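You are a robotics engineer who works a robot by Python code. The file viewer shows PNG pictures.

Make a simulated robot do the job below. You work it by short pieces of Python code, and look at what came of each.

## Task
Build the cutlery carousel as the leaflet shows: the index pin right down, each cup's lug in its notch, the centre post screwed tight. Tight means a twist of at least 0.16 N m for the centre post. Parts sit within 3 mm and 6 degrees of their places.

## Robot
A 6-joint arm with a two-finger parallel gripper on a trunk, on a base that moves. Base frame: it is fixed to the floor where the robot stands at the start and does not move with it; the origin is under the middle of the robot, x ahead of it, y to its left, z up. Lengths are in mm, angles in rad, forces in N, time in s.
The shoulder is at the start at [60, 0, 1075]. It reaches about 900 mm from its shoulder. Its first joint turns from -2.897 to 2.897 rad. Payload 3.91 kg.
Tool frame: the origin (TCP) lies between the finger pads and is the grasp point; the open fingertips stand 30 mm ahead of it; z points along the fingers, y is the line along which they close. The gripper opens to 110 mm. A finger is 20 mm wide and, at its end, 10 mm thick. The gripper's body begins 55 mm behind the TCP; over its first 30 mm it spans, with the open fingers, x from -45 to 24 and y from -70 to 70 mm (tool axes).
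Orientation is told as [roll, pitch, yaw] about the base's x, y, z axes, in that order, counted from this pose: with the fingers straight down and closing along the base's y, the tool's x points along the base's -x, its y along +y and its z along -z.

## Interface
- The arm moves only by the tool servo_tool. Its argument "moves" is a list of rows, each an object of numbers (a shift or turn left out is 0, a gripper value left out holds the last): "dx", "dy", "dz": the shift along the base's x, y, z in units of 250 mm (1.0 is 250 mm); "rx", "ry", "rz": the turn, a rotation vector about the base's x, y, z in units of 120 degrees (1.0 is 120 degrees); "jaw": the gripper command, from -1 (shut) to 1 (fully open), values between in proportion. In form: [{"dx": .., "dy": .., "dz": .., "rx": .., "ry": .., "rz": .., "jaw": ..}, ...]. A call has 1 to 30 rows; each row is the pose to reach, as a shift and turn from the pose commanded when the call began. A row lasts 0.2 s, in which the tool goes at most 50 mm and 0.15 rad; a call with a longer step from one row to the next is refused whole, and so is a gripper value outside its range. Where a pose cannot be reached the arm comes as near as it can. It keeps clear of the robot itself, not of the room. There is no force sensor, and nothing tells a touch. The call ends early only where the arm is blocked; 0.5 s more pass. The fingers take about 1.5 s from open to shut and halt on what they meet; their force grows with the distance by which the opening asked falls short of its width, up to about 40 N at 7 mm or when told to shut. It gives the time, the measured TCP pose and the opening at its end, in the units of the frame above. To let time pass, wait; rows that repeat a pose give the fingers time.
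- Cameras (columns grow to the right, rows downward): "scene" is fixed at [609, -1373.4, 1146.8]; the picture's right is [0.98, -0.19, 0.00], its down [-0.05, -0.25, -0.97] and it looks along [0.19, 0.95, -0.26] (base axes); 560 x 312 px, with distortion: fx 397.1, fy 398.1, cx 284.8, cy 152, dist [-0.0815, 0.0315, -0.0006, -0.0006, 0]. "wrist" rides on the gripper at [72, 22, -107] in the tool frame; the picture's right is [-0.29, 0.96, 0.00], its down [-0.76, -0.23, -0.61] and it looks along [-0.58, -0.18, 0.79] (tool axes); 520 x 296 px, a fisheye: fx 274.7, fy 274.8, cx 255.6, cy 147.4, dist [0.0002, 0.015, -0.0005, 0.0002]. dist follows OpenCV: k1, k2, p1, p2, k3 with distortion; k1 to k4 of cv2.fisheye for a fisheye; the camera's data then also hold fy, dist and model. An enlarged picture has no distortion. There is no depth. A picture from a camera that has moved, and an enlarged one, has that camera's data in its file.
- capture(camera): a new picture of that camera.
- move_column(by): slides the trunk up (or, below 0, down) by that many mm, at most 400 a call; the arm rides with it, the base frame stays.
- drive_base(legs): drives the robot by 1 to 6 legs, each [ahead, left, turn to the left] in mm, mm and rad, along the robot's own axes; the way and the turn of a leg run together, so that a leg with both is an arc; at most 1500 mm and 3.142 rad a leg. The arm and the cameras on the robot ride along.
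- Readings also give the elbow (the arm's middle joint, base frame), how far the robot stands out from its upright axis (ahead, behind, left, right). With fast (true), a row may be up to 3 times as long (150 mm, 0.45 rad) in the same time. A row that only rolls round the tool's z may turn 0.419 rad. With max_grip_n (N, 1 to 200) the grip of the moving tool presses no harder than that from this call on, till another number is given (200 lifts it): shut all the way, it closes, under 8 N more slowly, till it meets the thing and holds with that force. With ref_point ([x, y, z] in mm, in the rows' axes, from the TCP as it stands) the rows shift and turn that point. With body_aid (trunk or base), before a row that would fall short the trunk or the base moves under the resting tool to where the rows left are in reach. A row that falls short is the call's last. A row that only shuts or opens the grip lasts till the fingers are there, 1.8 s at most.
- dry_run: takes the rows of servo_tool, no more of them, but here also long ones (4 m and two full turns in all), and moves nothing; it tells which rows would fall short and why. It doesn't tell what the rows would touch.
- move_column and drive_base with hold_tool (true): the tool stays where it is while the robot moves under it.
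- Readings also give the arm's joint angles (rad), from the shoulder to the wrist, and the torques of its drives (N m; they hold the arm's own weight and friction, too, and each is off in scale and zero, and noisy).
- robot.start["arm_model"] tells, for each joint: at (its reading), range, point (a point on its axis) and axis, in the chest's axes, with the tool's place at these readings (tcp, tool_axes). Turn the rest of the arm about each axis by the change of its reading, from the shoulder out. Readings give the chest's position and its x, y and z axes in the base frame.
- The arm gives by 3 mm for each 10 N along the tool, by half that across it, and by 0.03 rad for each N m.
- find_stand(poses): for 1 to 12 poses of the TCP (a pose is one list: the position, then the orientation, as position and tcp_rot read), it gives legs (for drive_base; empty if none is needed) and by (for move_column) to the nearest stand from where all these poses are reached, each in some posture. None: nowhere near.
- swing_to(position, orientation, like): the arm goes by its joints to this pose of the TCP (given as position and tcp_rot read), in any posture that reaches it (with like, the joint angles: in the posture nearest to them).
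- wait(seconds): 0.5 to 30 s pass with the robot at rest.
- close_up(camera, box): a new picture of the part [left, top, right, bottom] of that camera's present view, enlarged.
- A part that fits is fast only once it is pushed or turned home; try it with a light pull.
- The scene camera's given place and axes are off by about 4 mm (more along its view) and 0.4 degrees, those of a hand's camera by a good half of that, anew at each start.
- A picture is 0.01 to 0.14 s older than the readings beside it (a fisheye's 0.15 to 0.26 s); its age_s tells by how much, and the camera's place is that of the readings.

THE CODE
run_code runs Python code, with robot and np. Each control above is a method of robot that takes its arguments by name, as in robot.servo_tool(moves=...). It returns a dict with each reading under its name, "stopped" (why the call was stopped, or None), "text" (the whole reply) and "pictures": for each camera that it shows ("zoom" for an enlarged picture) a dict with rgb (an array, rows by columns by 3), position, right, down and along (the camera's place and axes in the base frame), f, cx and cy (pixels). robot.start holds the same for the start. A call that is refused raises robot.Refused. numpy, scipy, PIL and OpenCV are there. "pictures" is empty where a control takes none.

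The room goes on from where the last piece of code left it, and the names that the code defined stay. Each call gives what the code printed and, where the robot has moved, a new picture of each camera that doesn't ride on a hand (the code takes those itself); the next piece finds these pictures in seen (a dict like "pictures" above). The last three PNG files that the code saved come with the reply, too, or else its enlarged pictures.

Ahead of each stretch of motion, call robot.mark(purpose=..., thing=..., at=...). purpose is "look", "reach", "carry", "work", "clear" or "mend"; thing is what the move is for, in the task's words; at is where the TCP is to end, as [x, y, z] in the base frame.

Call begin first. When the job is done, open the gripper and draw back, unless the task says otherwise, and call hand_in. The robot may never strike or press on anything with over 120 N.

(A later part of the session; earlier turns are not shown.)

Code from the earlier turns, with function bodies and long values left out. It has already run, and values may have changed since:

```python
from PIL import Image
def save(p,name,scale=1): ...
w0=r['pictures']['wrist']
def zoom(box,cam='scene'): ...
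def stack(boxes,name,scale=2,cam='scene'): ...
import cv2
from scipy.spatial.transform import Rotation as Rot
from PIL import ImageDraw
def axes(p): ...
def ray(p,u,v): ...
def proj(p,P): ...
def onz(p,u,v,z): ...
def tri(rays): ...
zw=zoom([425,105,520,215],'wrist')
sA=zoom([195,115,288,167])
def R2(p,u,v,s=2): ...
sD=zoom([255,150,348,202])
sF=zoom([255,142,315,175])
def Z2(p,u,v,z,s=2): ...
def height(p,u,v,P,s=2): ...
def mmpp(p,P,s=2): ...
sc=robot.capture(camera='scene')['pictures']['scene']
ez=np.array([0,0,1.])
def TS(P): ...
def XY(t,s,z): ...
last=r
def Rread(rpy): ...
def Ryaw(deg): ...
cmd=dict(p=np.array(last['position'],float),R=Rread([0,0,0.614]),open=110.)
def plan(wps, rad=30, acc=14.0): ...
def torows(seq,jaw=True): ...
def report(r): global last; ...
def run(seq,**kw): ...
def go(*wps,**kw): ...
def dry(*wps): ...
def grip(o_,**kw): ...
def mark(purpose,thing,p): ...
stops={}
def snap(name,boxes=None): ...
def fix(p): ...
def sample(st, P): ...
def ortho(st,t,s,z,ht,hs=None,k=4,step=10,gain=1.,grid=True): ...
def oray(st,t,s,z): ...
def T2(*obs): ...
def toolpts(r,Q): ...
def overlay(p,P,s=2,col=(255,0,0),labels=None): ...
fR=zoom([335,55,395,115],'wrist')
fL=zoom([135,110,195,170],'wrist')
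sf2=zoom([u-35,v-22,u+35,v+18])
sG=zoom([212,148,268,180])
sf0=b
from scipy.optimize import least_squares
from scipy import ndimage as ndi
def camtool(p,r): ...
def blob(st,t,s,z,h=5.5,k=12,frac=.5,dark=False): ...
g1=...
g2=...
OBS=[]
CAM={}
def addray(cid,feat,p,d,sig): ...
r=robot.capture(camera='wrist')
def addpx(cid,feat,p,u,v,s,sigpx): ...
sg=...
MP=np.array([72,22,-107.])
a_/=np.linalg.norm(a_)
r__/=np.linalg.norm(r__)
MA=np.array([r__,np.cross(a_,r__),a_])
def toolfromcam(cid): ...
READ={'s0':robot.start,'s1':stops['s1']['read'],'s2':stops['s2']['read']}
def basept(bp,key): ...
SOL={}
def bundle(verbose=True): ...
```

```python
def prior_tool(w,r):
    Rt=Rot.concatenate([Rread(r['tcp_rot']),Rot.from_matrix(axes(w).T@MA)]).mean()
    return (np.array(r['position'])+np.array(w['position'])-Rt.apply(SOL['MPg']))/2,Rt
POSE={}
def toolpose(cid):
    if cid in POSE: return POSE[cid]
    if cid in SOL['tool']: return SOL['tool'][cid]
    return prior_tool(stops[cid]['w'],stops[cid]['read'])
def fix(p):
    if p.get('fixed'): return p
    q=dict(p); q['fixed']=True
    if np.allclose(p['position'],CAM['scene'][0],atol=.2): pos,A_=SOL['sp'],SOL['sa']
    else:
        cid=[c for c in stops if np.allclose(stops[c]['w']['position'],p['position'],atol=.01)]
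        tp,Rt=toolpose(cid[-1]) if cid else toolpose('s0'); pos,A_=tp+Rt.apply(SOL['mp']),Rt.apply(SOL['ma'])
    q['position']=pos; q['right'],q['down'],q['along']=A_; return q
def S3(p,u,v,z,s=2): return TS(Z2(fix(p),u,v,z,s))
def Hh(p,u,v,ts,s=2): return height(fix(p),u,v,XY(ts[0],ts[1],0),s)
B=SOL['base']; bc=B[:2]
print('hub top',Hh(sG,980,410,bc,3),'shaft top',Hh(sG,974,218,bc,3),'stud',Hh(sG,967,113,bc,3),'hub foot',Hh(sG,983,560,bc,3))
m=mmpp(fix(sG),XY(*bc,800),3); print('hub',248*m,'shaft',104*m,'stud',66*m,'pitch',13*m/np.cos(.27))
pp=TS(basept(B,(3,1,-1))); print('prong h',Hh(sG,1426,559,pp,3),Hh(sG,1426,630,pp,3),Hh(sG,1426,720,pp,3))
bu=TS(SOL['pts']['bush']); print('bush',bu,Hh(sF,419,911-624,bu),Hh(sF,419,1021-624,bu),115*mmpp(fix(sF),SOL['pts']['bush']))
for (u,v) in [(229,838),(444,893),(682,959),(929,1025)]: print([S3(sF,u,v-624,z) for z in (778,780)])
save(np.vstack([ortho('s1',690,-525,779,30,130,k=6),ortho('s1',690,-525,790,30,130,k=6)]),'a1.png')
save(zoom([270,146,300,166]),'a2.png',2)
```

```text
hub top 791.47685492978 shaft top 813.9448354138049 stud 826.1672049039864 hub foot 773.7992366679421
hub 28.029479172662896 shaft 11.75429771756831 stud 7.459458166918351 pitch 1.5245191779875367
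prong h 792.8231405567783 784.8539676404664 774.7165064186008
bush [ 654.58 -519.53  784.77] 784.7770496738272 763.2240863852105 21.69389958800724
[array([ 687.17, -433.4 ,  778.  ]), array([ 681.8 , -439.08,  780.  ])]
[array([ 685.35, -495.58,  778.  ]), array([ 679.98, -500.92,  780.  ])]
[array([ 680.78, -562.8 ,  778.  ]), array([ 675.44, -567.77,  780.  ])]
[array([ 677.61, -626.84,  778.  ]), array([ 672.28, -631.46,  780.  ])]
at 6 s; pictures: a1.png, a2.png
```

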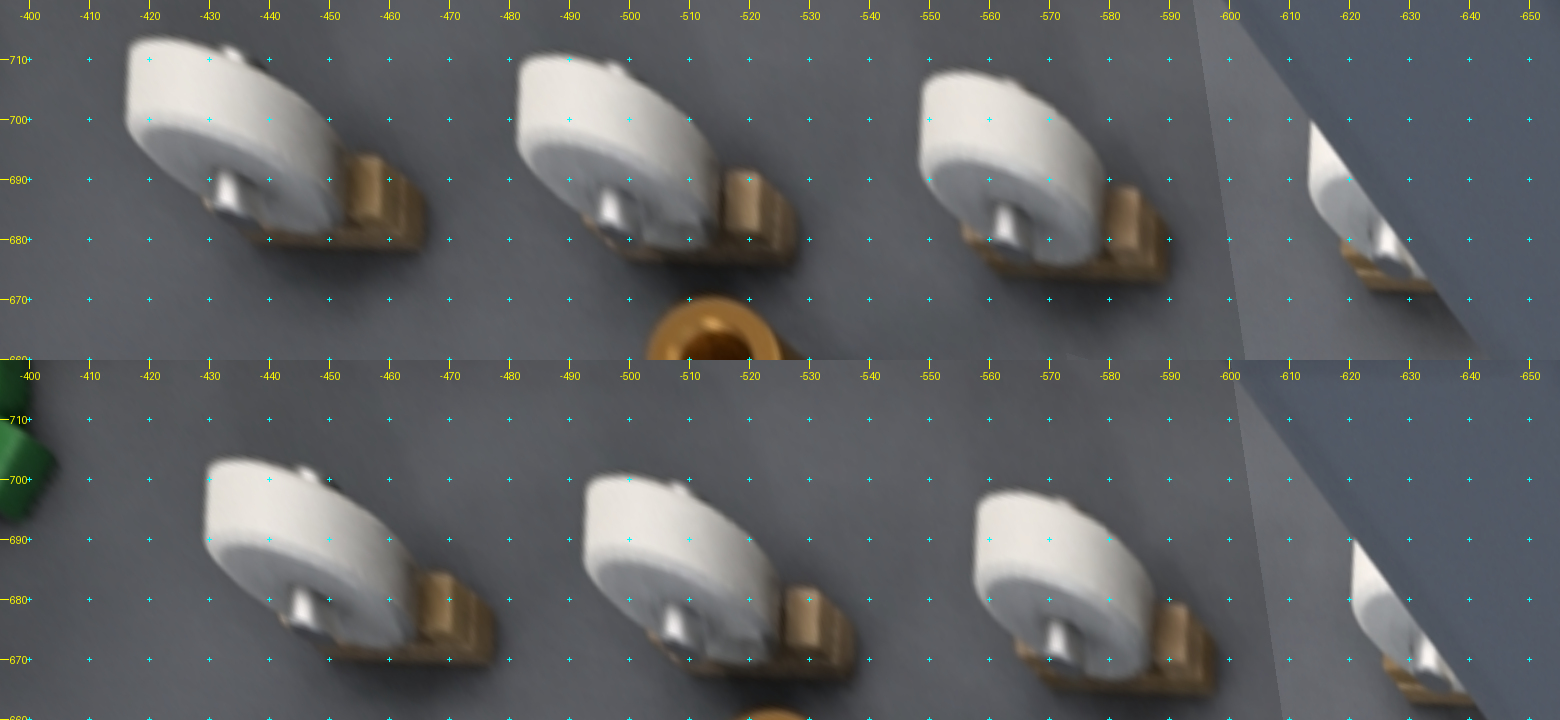

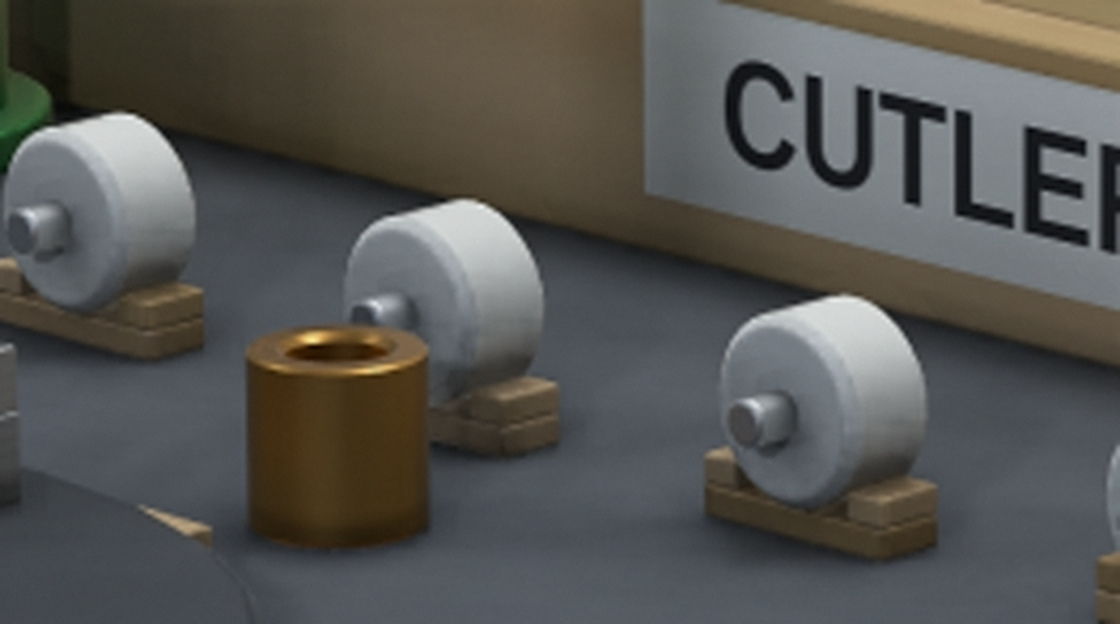

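```python
YAW=-2.45
OFF=XY(.7,.2,-.3)
def W(t,s,z): return XY(t,s,z)-OFF
ROL={1:(697.6,-434.0),2:(695.0,-498.3),3:(692.3,-563.3),4:(689.5,-628.0)}
t,s=ROL[1]
mark('reach','roller',W(t,s,804.5))
go(dict(p=W(t,s,880),R=Ryaw(YAW),open=40,r=45),dict(p=W(t,s,804.5),v=30))
def snap2(name,sbox=None,boxes=None):
    w=snap(name,boxes); READ[name]=last; CAM[name]=(np.array(w['position'],float),axes(w))
    if sbox is None:
        u,v=proj(fix(sc),cmd['p']+cmd['R'].apply([0,0,28]))[0]; sbox=[u-21,v-12,u+21,v+12]
    stops[name]['sc']=zoom(sbox); return stops[name]
CENTER=[[215,70,305,160]]
st=snap2('r1g',boxes=CENTER+[[170,0,270,100],[260,0,360,100],[340,20,440,120],[420,20,520,120],[90,40,190,140],[0,80,100,180]])
save(st['tiles'][0],'a.png',2); save(st['sc'],'b.png',2); save(st['w'],'c.png',2)
```

```text
t=8.9 stopped None TS [ 696.35 -435.45  804.9 ] err [-0.55 -1.25  0.1 ] roterr(mrad) [ 3.1  2.9 -3.2] open 40.4 q [-0.244, 1.086, 0.0, 1.283, 0.005, 0.773, 0.286] tau [-0.35, -16.5, 1.97, -6.3, -0.21, 0.12, 0.0]
at 9 s; pictures: scene, a.png, b.png, c.png
```

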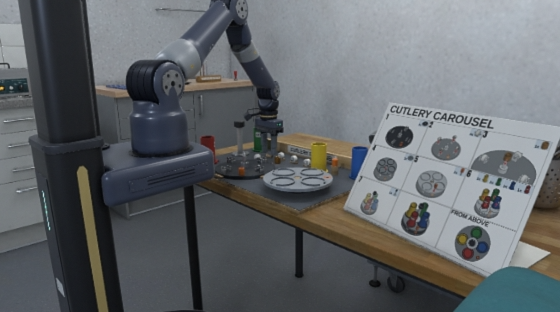

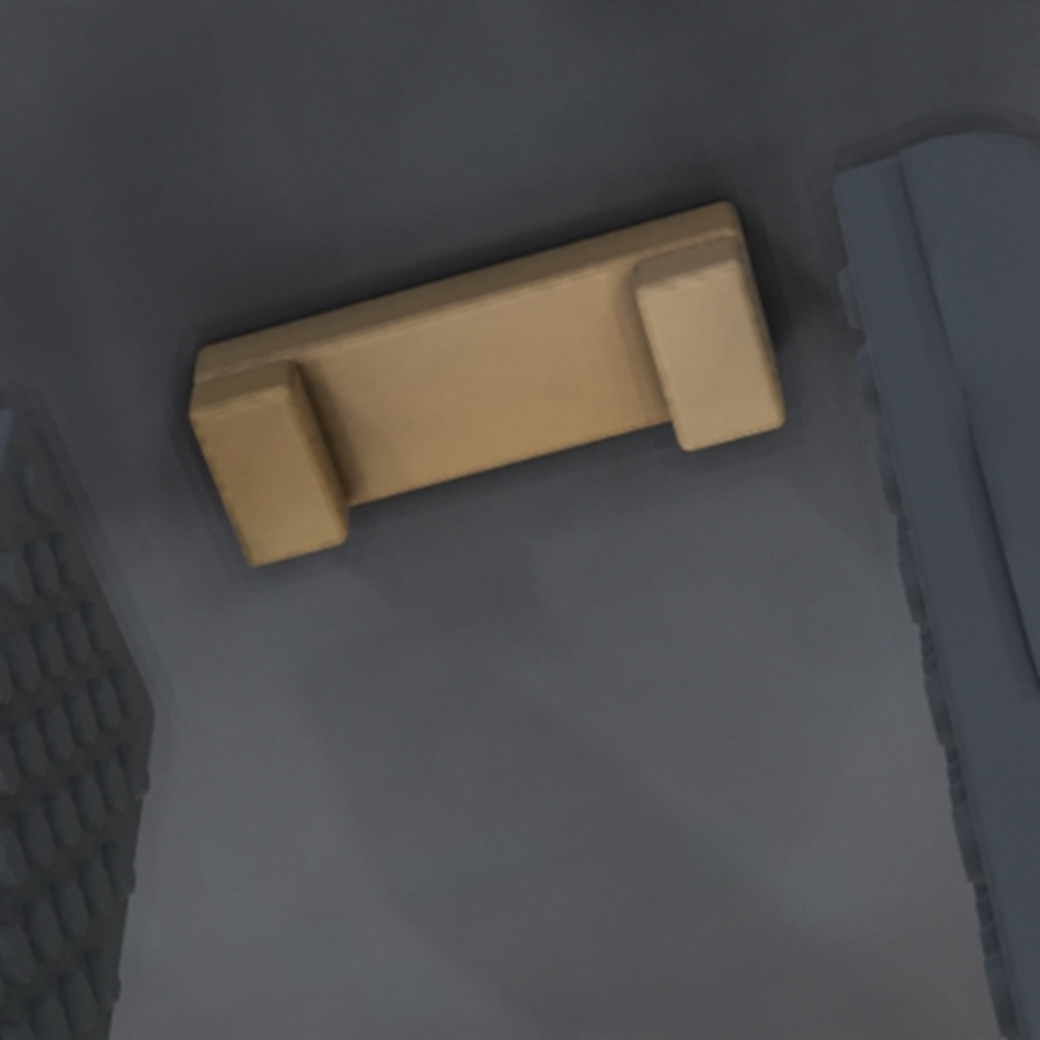

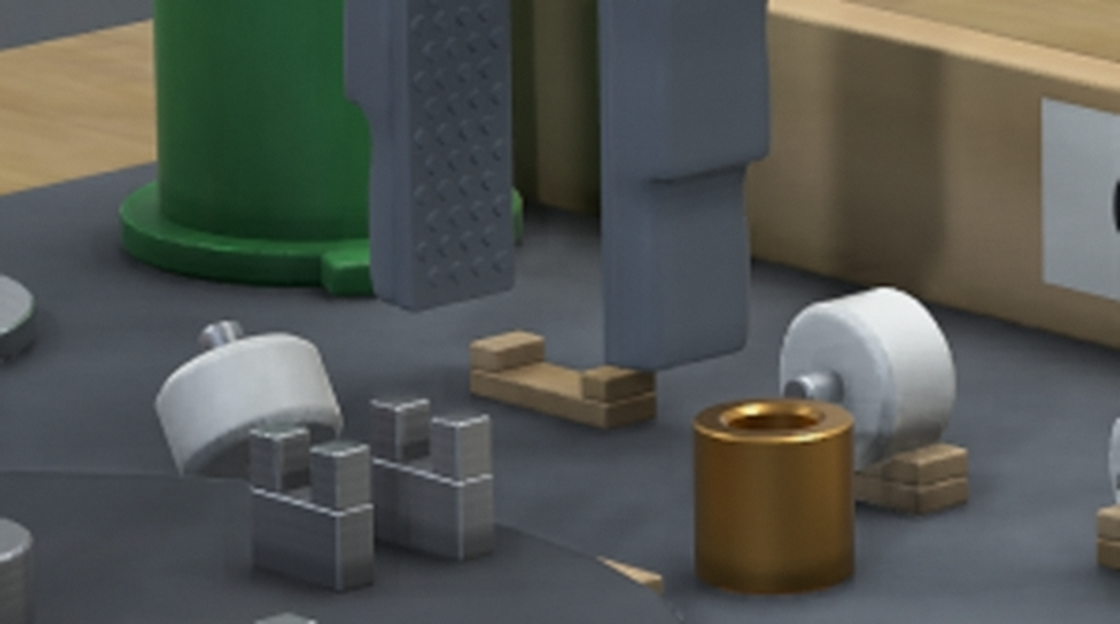

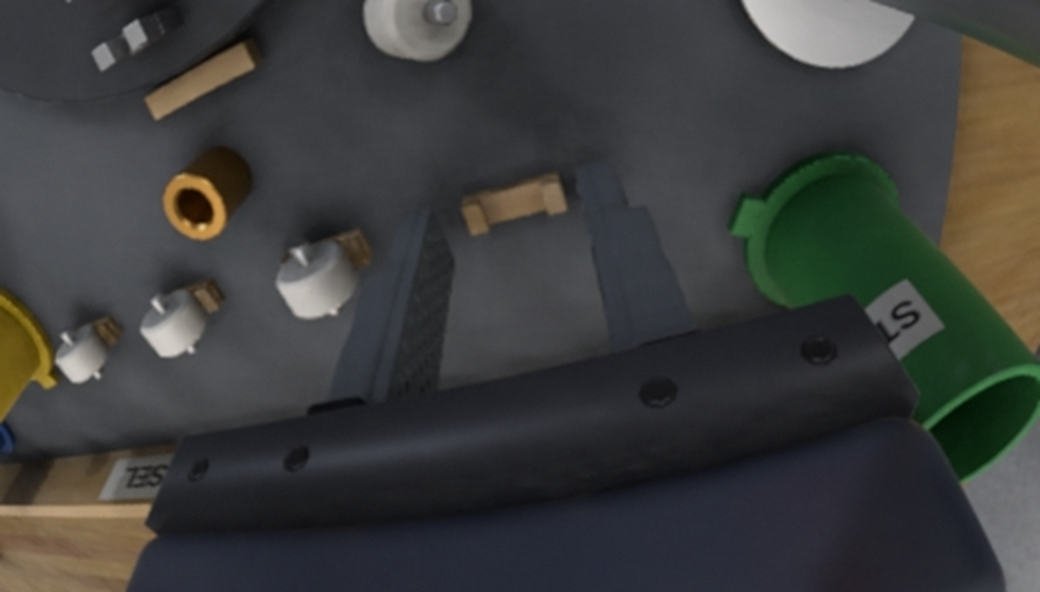

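```python
keep=dict(cmd); cmd.update(stops['s2']['cmd'])
t,s=ROL[1]
seq=plan([dict(p=W(t,s,880),R=Ryaw(YAW),open=40,r=45),dict(p=W(t,s,804.5),v=30)]); p0=cmd['p']; cmd.update(keep)
for p,R,o_ in seq: print(TS(p),round(o_))
def simlag(p0,seq,tau=.25):
    P=np.array([p0]+[q[0] for q in seq]); T=np.arange(len(P))*.2; x=P[0].copy(); out=[]
    for tt in np.arange(0,T[-1]+1,.01):
        aim=np.array([np.interp(tt,T,P[:,c]) for c in range(3)]); x=x+(aim-x)*.01/tau; out.append(x)
    return TS(np.array(out))
o=simlag(p0,seq); print(o[(o[:,2]<835)][::6][:12])
print(last['text'])
save(ortho('r1g',675,-455,771,60,80,k=7),'a.png')
```

```text
[ 482.99 -538.66  931.87] 106
[ 508.04 -526.43  925.83] 98
[ 544.74 -508.5   916.98] 87
[ 584.75 -488.97  907.34] 75
[ 624.76 -469.43  897.69] 62
[ 664.33 -450.1   888.15] 50
[ 690.56 -437.3   870.3 ] 40
[ 696.9 -434.2  841.9] 40
[ 696.9  -434.2   816.62] 40
[ 696.9 -434.2  804.8] 40
[[ 690.7  -437.23  834.5 ]
 [ 692.05 -436.57  828.87]
 [ 693.1  -436.05  823.76]
 [ 693.93 -435.65  819.64]
 [ 694.57 -435.34  816.42]
 [ 695.08 -435.09  813.89]
 [ 695.47 -434.9   811.92]
 [ 695.78 -434.74  810.37]
 [ 696.03 -434.63  809.16]
 [ 696.22 -434.53  808.21]
 [ 696.36 -434.46  807.47]
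 [ 696.48 -434.4   806.89]]
clock: 8.9
position: [820.0, 46.1, 804.9]
tcp_rot: [0.003, 0.003, 0.569]
opening: 40.4
joint angles: [-0.244, 1.086, 0.0, 1.283, 0.005, 0.773, 0.286]
joint torques: [-0.35, -16.5, 1.97, -6.3, -0.21, 0.12, 0.0]
elbow: [678.3, -117.3, 1271.4]
joints allow a turn about the tool's z of: [2.618, -3.316]
trunk travel left (down, up): [-515.0, 75.0]
robot x, y, heading: [428.6, -382.4, 0.609]
stands out: [621.0, 296.0, 296.0, 296.0]
chest position: [430.3, -382.4, 1074.1]
chest axes: [[0.8173, 0.5761, -0.0011], [-0.5761, 0.8173, -0.0008], [0.0005, 0.0013, 1.0]]
at 9 s; pictures: a.png
```

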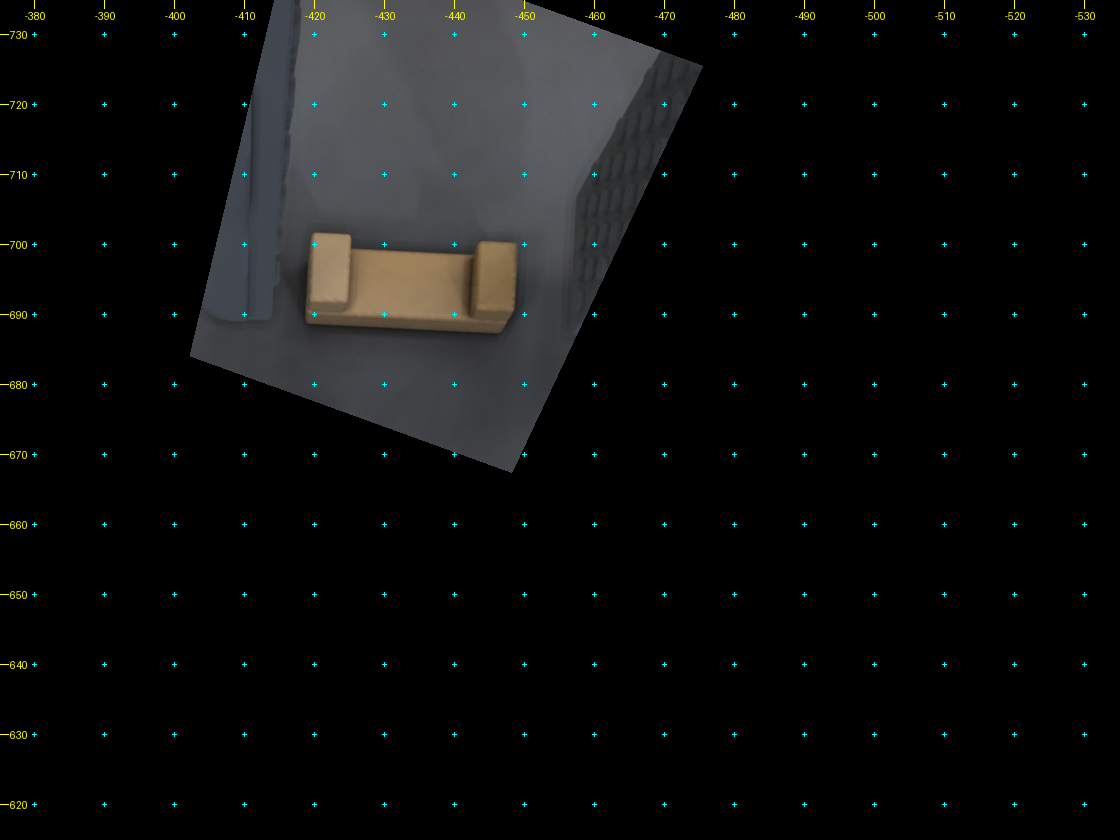

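```python
for t_ in stops['r1g']['tiles']: print(t_['position'],end=' ')
print(stops['r1g']['w']['position'])
def tag(name):
    stops[name]['w']['cid']=name
    for t_ in stops[name]['tiles']: t_['cid']=name
for n_ in stops: tag(n_)
def fix(p):
    if p.get('fixed'): return p
    q=dict(p); q['fixed']=True
    if np.allclose(p['position'],CAM['scene'][0],atol=.2): pos,A_=SOL['sp'],SOL['sa']
    else:
        tp,Rt=toolpose(p.get('cid',CUR[0])); pos,A_=tp+Rt.apply(SOL['mp']),Rt.apply(SOL['ma'])
    q['position']=pos; q['right'],q['down'],q['along']=A_; return q
CUR=['r1g']
_snap=snap
def snap(name,boxes=None):
    w=_snap(name,boxes); tag(name); CUR[0]=name; return w
def wz(box):
    p=zoom(box,'wrist'); p['cid']=CUR[0]; stops[CUR[0]]['tiles'].append(p); return p
fw=wz([175,0,245,60]); u,v=proj(fix(sc),XY(645,-432,775))[0]; fs=zoom([u-12,v-7,u+12,v+7])
print(fw['position'])
save(fw,'a.png',2); save(fs,'b.png',2); save(ortho('r1g',675,-475,771,60,110,k=6),'c.png')
```

```text
[748.8  26.  911.3] [748.7  26.  911.3] [748.7  26.1 911.3] [748.6  26.1 911.3] [748.5  26.2 911.4] [748.3  26.4 911.5] [748.7  27.5 912.3] [748.8  26.  911.3]
[748.5  27.6 912.4]
at 10 s; pictures: a.png, b.png, c.png
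```

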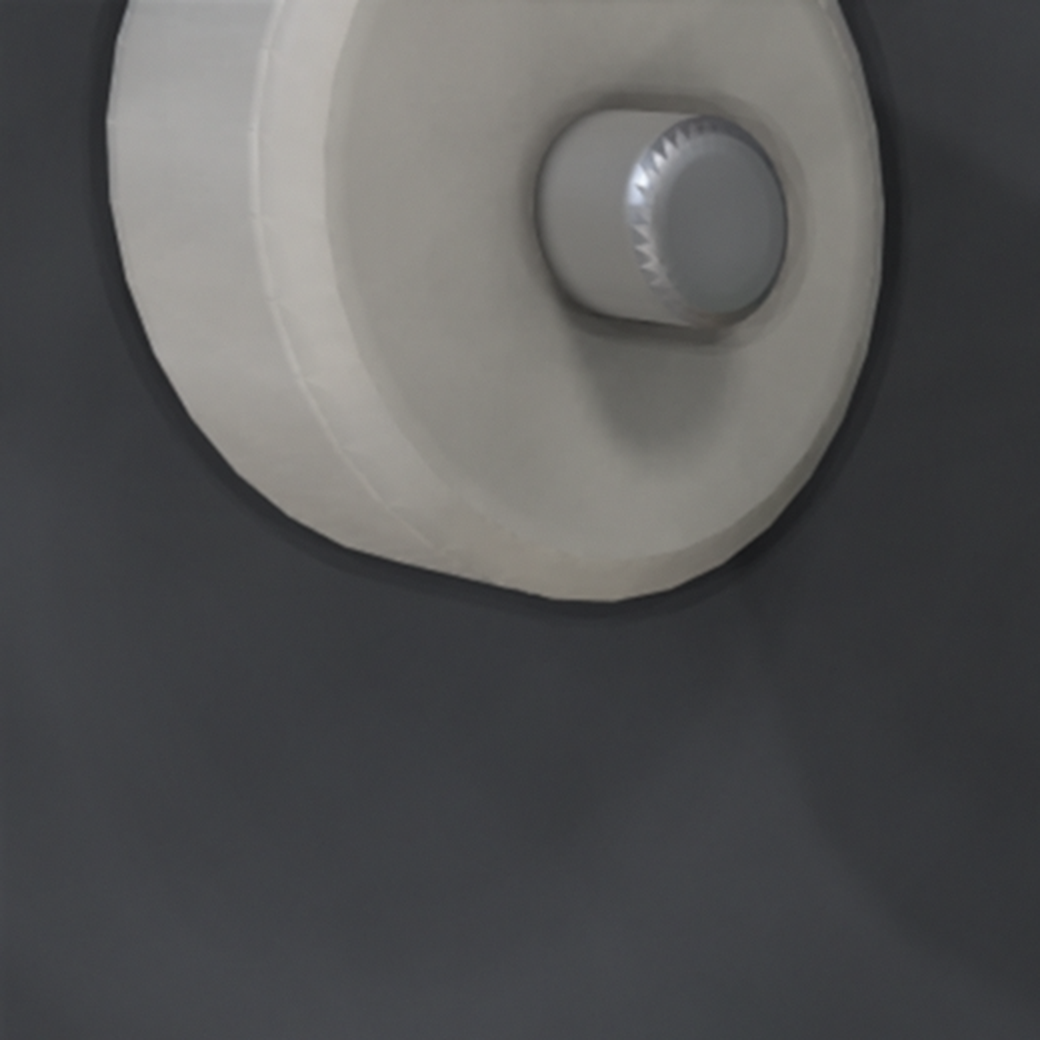

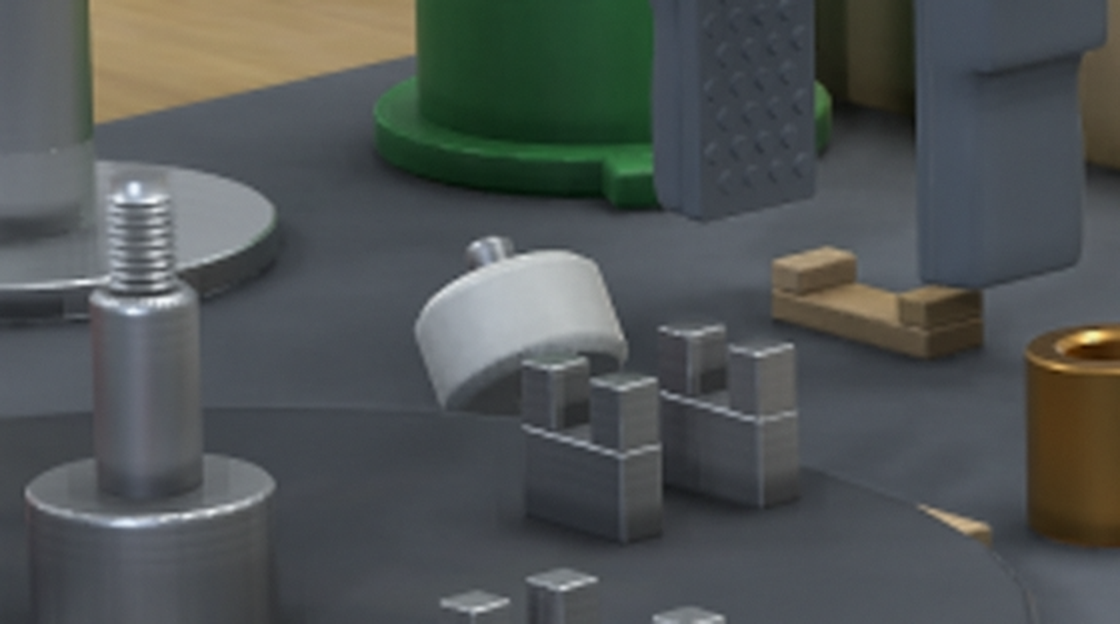

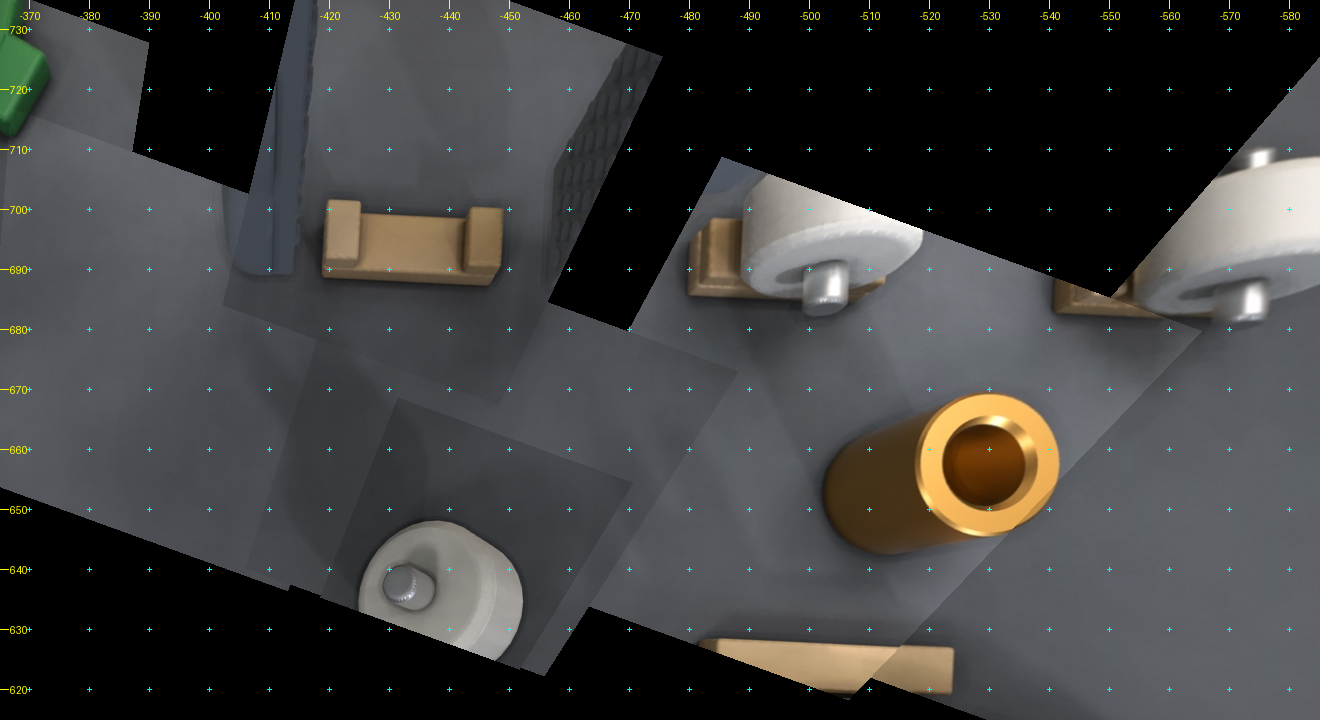

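```python
from scipy.spatial import ConvexHull
def circ(c,a,r,h=0,n=72):
    a=np.array(a,float); a/=np.linalg.norm(a); u=np.cross(a,[.3,.5,.81]); u/=np.linalg.norm(u); v=np.cross(a,u); th=np.linspace(0,2*np.pi,n,endpoint=False)
    return np.array(c)+h*a+r*(np.cos(th)[:,None]*u+np.sin(th)[:,None]*v)
def hulldist(p,P,pts):
    eq=ConvexHull(proj(p,P)).equations; return (pts@eq[:,:2].T+eq[:,2]).max(1)
def draw(p,curves,s=2,col=(255,0,0),pts=None):
    im=Image.fromarray(p['rgb']).resize((p['rgb'].shape[1]*s,p['rgb'].shape[0]*s),Image.LANCZOS); d=ImageDraw.Draw(im)
    for C in curves:
        uv=(proj(fix(p),C)+.5)*s-.5; d.line([tuple(x) for x in np.r_[uv,uv[:1]]],fill=col)
    if pts is not None:
        for u,v in (pts+.5)*s-.5: d.point((u,v),fill=(0,255,0))
    return np.array(im)
def px(l,s=2): return (np.array(l,float)+.5)/s-.5
wb=px([(135,0),(110,90),(109,190),(128,275),(160,358),(195,422),(238,475),(290,518),(345,547),(450,573),(550,597),(612,602),(680,586),(770,527),(810,476),(850,400),(876,300),(884,210),(874,110),(836,10)])
wa=px([(538,200),(548,150),(575,122),(620,108),(700,115),(750,133),(780,180),(789,230),(778,280),(745,318),(710,326),(600,314),(560,288),(543,245)])
sb=px([(415,328),(425,302),(455,277),(510,257),(560,250),(588,254),(600,272),(614,312),(627,350),(430,375),(441,405)])
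sa=px([(466,252),(470,241),(490,235),(508,238),(514,250)])
pw,ps=fix(fw),fix(fs)
def rollmodel(c,a,R_=12.,hw=7.,ch=1.2,hl=13.,ra=3.):
    body=[circ(c,a,R_-ch,hw),circ(c,a,R_,hw-ch),circ(c,a,R_,ch-hw),circ(c,a,R_-ch,-hw)]
    return body,[circ(c,a,ra,hw),circ(c,a,ra,hl-.5),circ(c,a,ra-.5,hl)],[circ(c,a,ra,-hw),circ(c,a,ra,.5-hl),circ(c,a,ra-.5,-hl)]
def f(x):
    c=XY(*x[:3]); a=XY(np.sin(x[3])*np.cos(x[4]),np.sin(x[3])*np.sin(x[4]),np.cos(x[3])); bo,a1,a2=rollmodel(c,a,*x[5:10]); bo=np.vstack(bo); a1=np.vstack(a1)
    return np.r_[hulldist(pw,bo,wb)/2,hulldist(pw,a1,wa)/2,hulldist(ps,bo,sb),hulldist(ps,a1,sa),(x[5:10]-[12,7,1.2,13,3])/[.5,.5,.5,1.5,.3]]
so=least_squares(f,[635,-437,775,.6,1.3,12,7,1.2,13,3]); x=so.x; print(x,np.degrees(x[3:5]),so.cost)
FR=x.copy(); c=XY(*x[:3]); a=XY(np.sin(x[3])*np.cos(x[4]),np.sin(x[3])*np.sin(x[4]),np.cos(x[3])); cv=sum(rollmodel(c,a,*x[5:10]),[])
print('lowest',[C[:,2].min().round(1) for C in cv])
save(draw(fw,cv),'a.png'); save(draw(fs,cv),'b.png')
t2=zoom(CENTER[0],'wrist'); g=lambda p:cv2.cvtColor(p['rgb'],cv2.COLOR_RGB2GRAY).astype(np.float32)[60:300,70:400]
print(cv2.phaseCorrelate(g(stops['r1g']['tiles'][0]),g(t2)),t2['f'],t2['position'])
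```

```text
[ 634.25 -437.07  775.16    0.7     1.3    12.12    6.5     1.51   13.      2.91] [40.11 74.66] 48.18238801350227
lowest [np.float64(773.3), np.float64(771.2), np.float64(763.5), np.float64(763.4), np.float64(778.3), np.float64(782.8), np.float64(783.6), np.float64(768.3), np.float64(763.7), np.float64(763.7)]
((-1.346480761711149, 6.501164433121829), 0.6802820089128282) 1530.0 [748.5  27.6 912.4]
at 10 s; pictures: a.png, b.png
```

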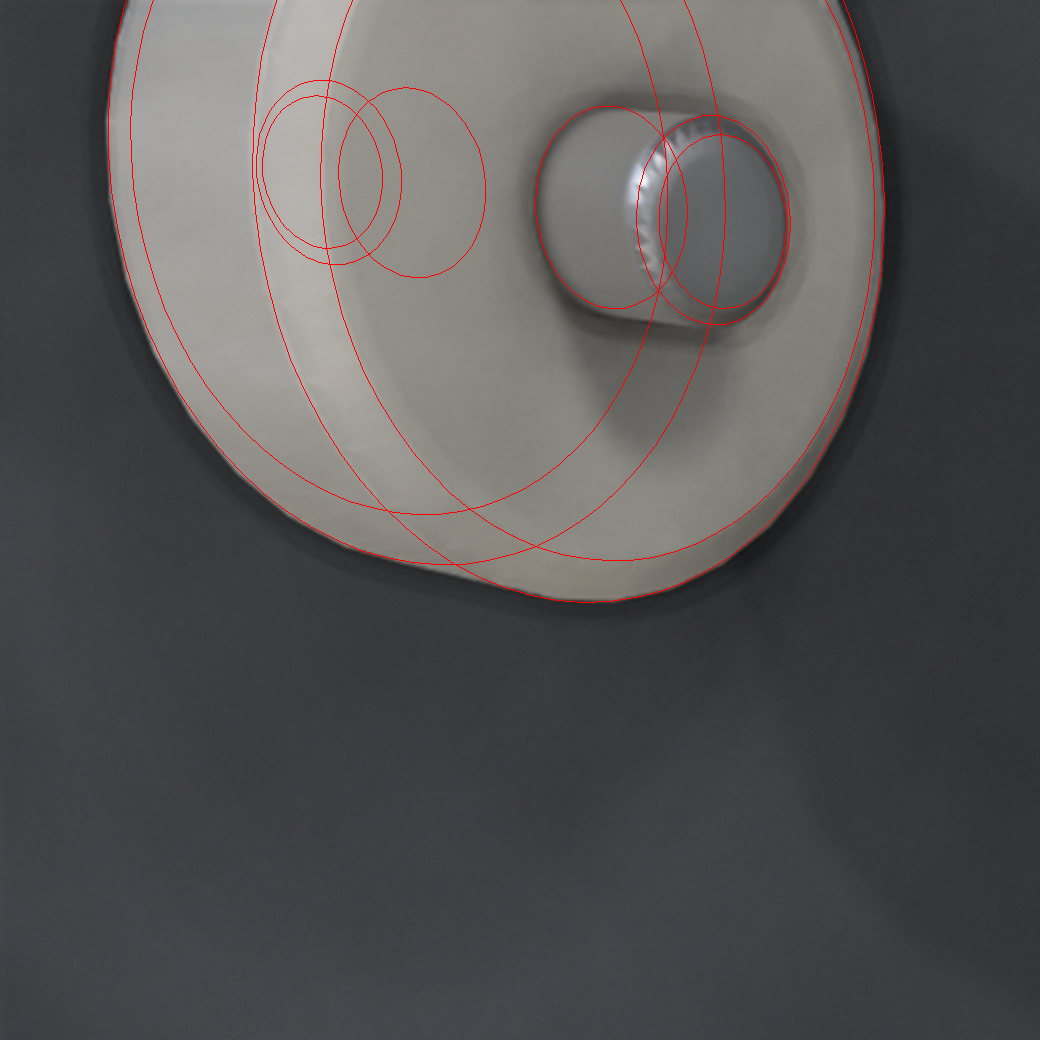

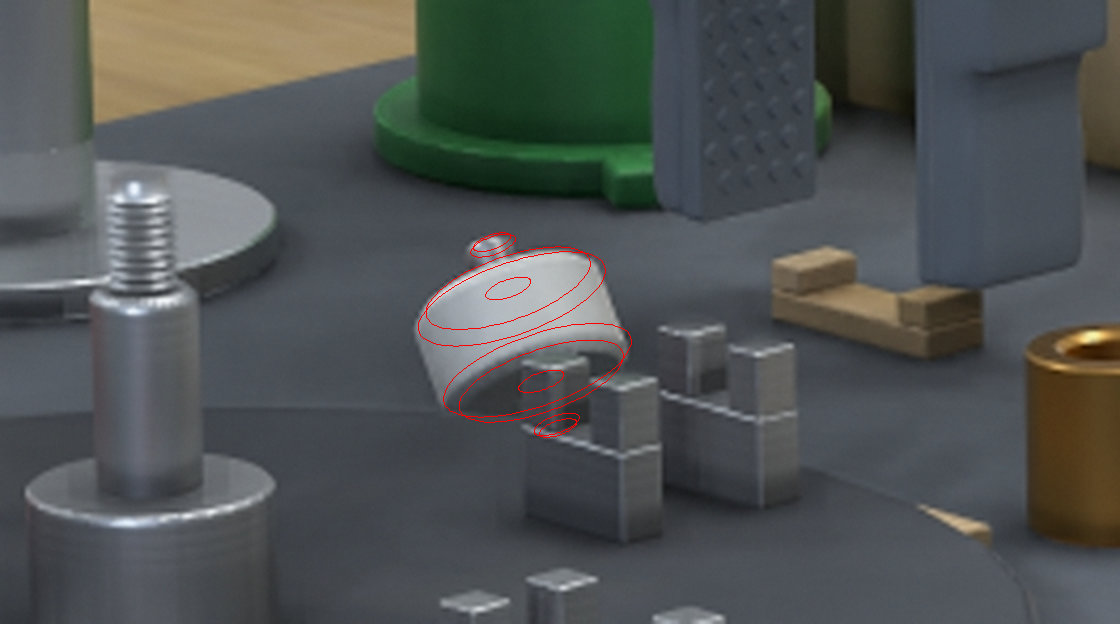

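```python
def Rlean(yaw,lean):
    h=XY(np.cos(np.radians(yaw)),np.sin(np.radians(yaw)),0); return Rot.from_rotvec(np.cross(ez,h)*np.radians(lean))*Ryaw(yaw)
def tcpfor(G,R,g=(0,0,26.)): return np.array(G)-R.apply(g)
OFF=XY(.3,0,0)
Rf=Rlean(74.7-180,30); Gf=W(634.3,-437.1,775.3)
hov=tcpfor(Gf+30*ez,Rf)
up=cmd['p']+30*ez
dry(dict(p=up),dict(p=hov,R=Rf,open=34),dict(p=tcpfor(Gf,Rf)))
mark('mend','roller',tcpfor(Gf,Rf))
go(dict(p=up,v=25,r=12),dict(p=hov,R=Rf,open=34,v=40))
st=snap2('f1h',boxes=[[215,60,305,150],[200,0,300,100]]); 
cv=sum(rollmodel(c,a,*FR[5:10]),[])
save(st['w'],'a.png',2); save(draw(st['tiles'][0],cv),'b.png'); save(draw(st['sc'],cv),'c.png')
```

```text
17 rows
every row is in reach
t=13.4 stopped None TS [ 629.53 -450.32  827.8 ] err [-1.04 -0.68 -0.02] roterr(mrad) [-3.9 -0.7  0.8] open 34.4 q [-0.031, 0.937, 0.0, 1.698, 1.023, 0.59, 0.976] tau [0.07, -14.27, 2.01, -4.75, 0.29, 0.25, -0.01]
at 13 s; pictures: scene, a.png, b.png, c.png
```

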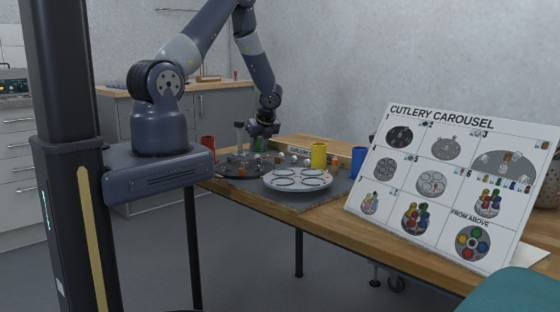

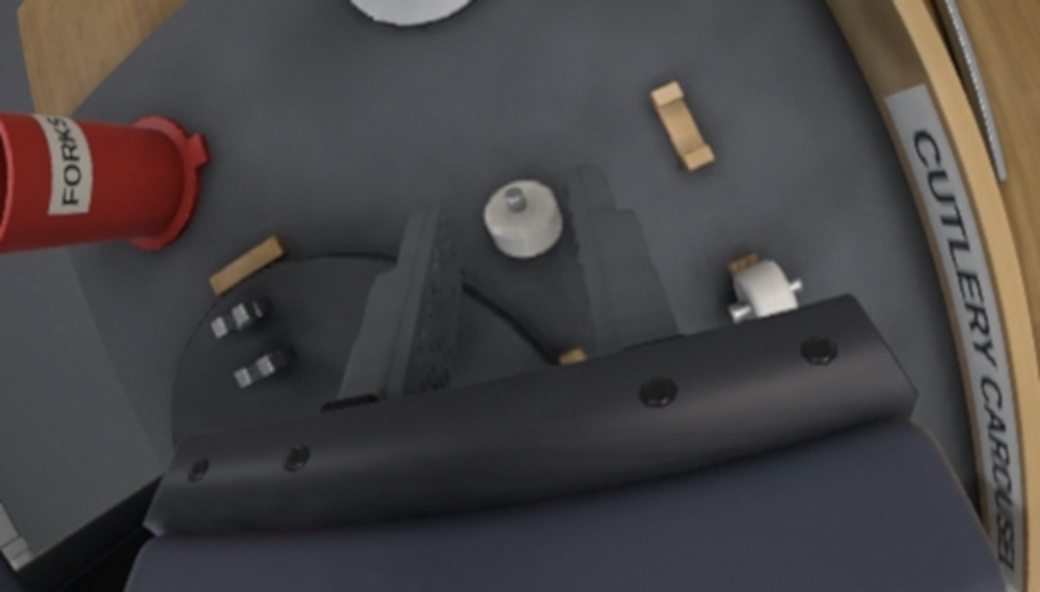

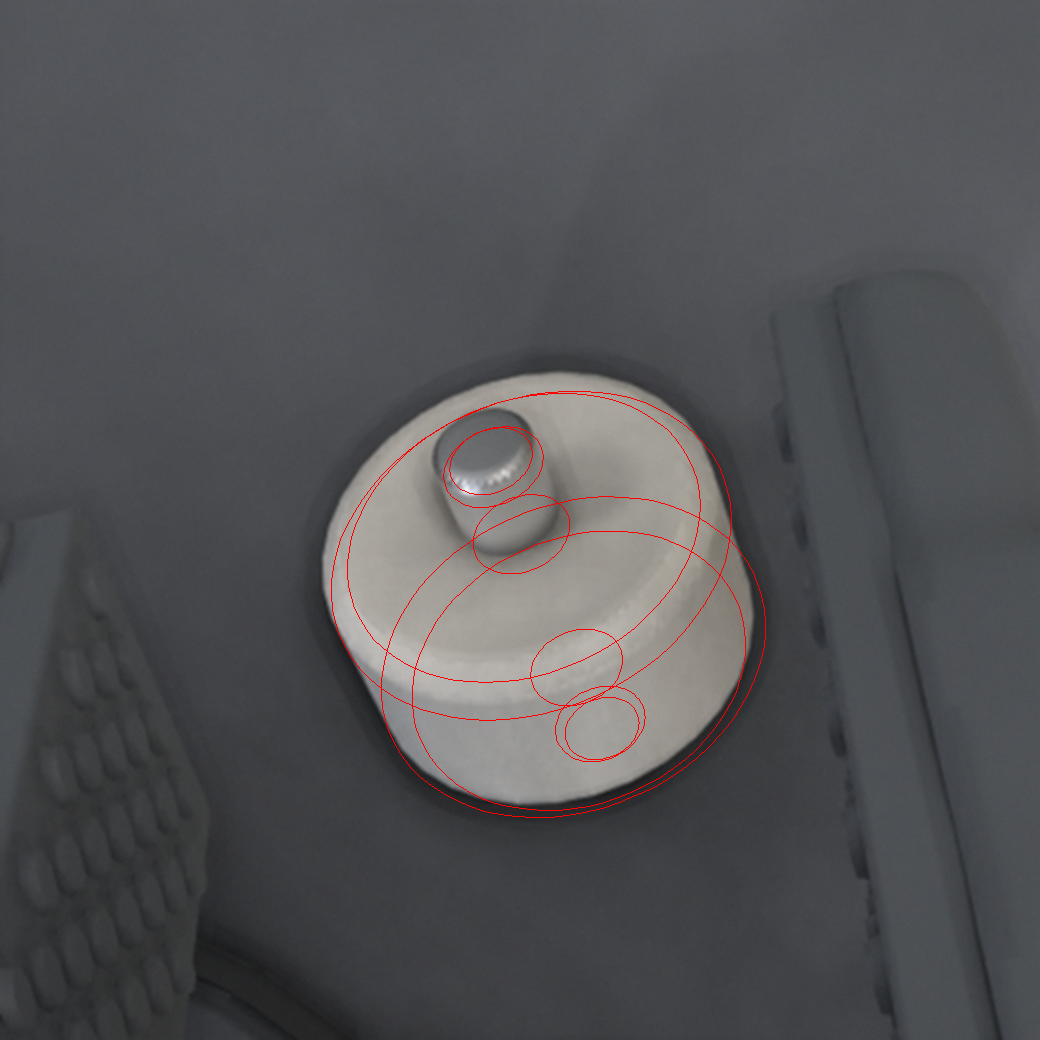

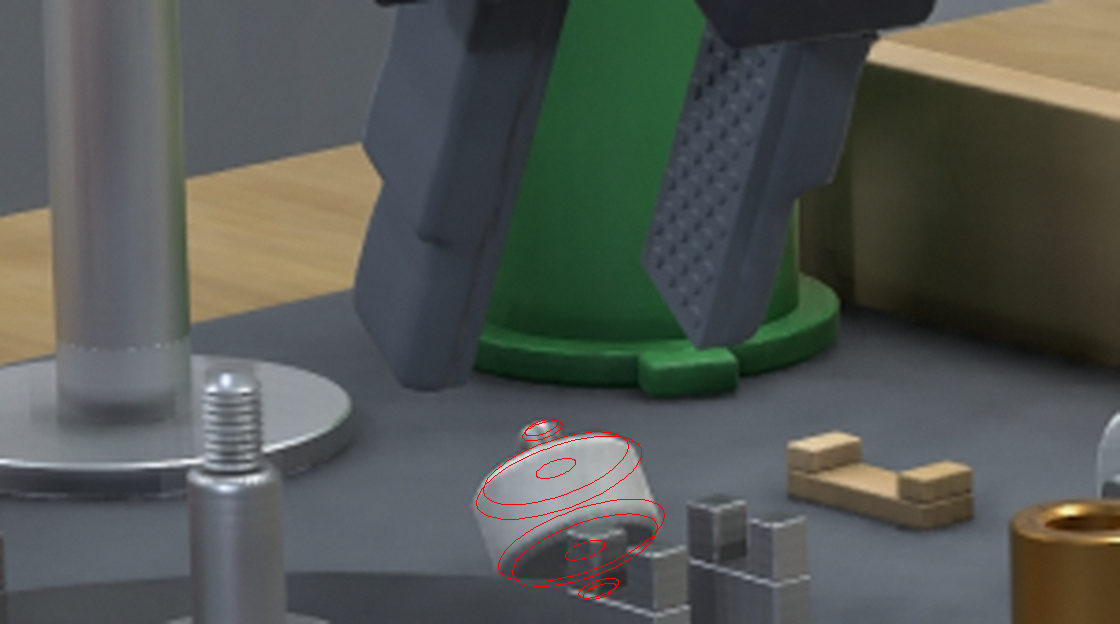

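```python
Gf2=Gf+XY(1.0,1.3,0)
go(dict(p=tcpfor(Gf2,Rf),v=10))
grip(0,max_grip_n=15)
st=snap2('f1g',boxes=[[215,60,305,150]])
save(st['tiles'][0],'a.png',2); save(st['sc'],'b.png',2)
```

```text
t=14.7 stopped None TS [ 630.36 -448.46  798.  ] err [-1.21 -0.12  0.18] roterr(mrad) [-3.9 -0.7  2.8] open 34.4 q [-0.035, 1.016, 0.0, 1.672, 1.093, 0.564, 0.89] tau [-0.75, -14.64, 1.94, -4.38, 0.36, 0.29, 0.0]
t=16.2 stopped None TS [ 630.45 -449.02  797.3 ] err [-1.12 -0.68 -0.52] roterr(mrad) [ 3.8 -2.8  2.8] open 23.2 q [-0.03, 1.016, 0.0, 1.674, 1.1, 0.571, 0.88] tau [0.75, -13.64, 1.9, -3.86, 0.07, 0.13, -0.02]
at 16 s; pictures: scene, a.png, b.png
```

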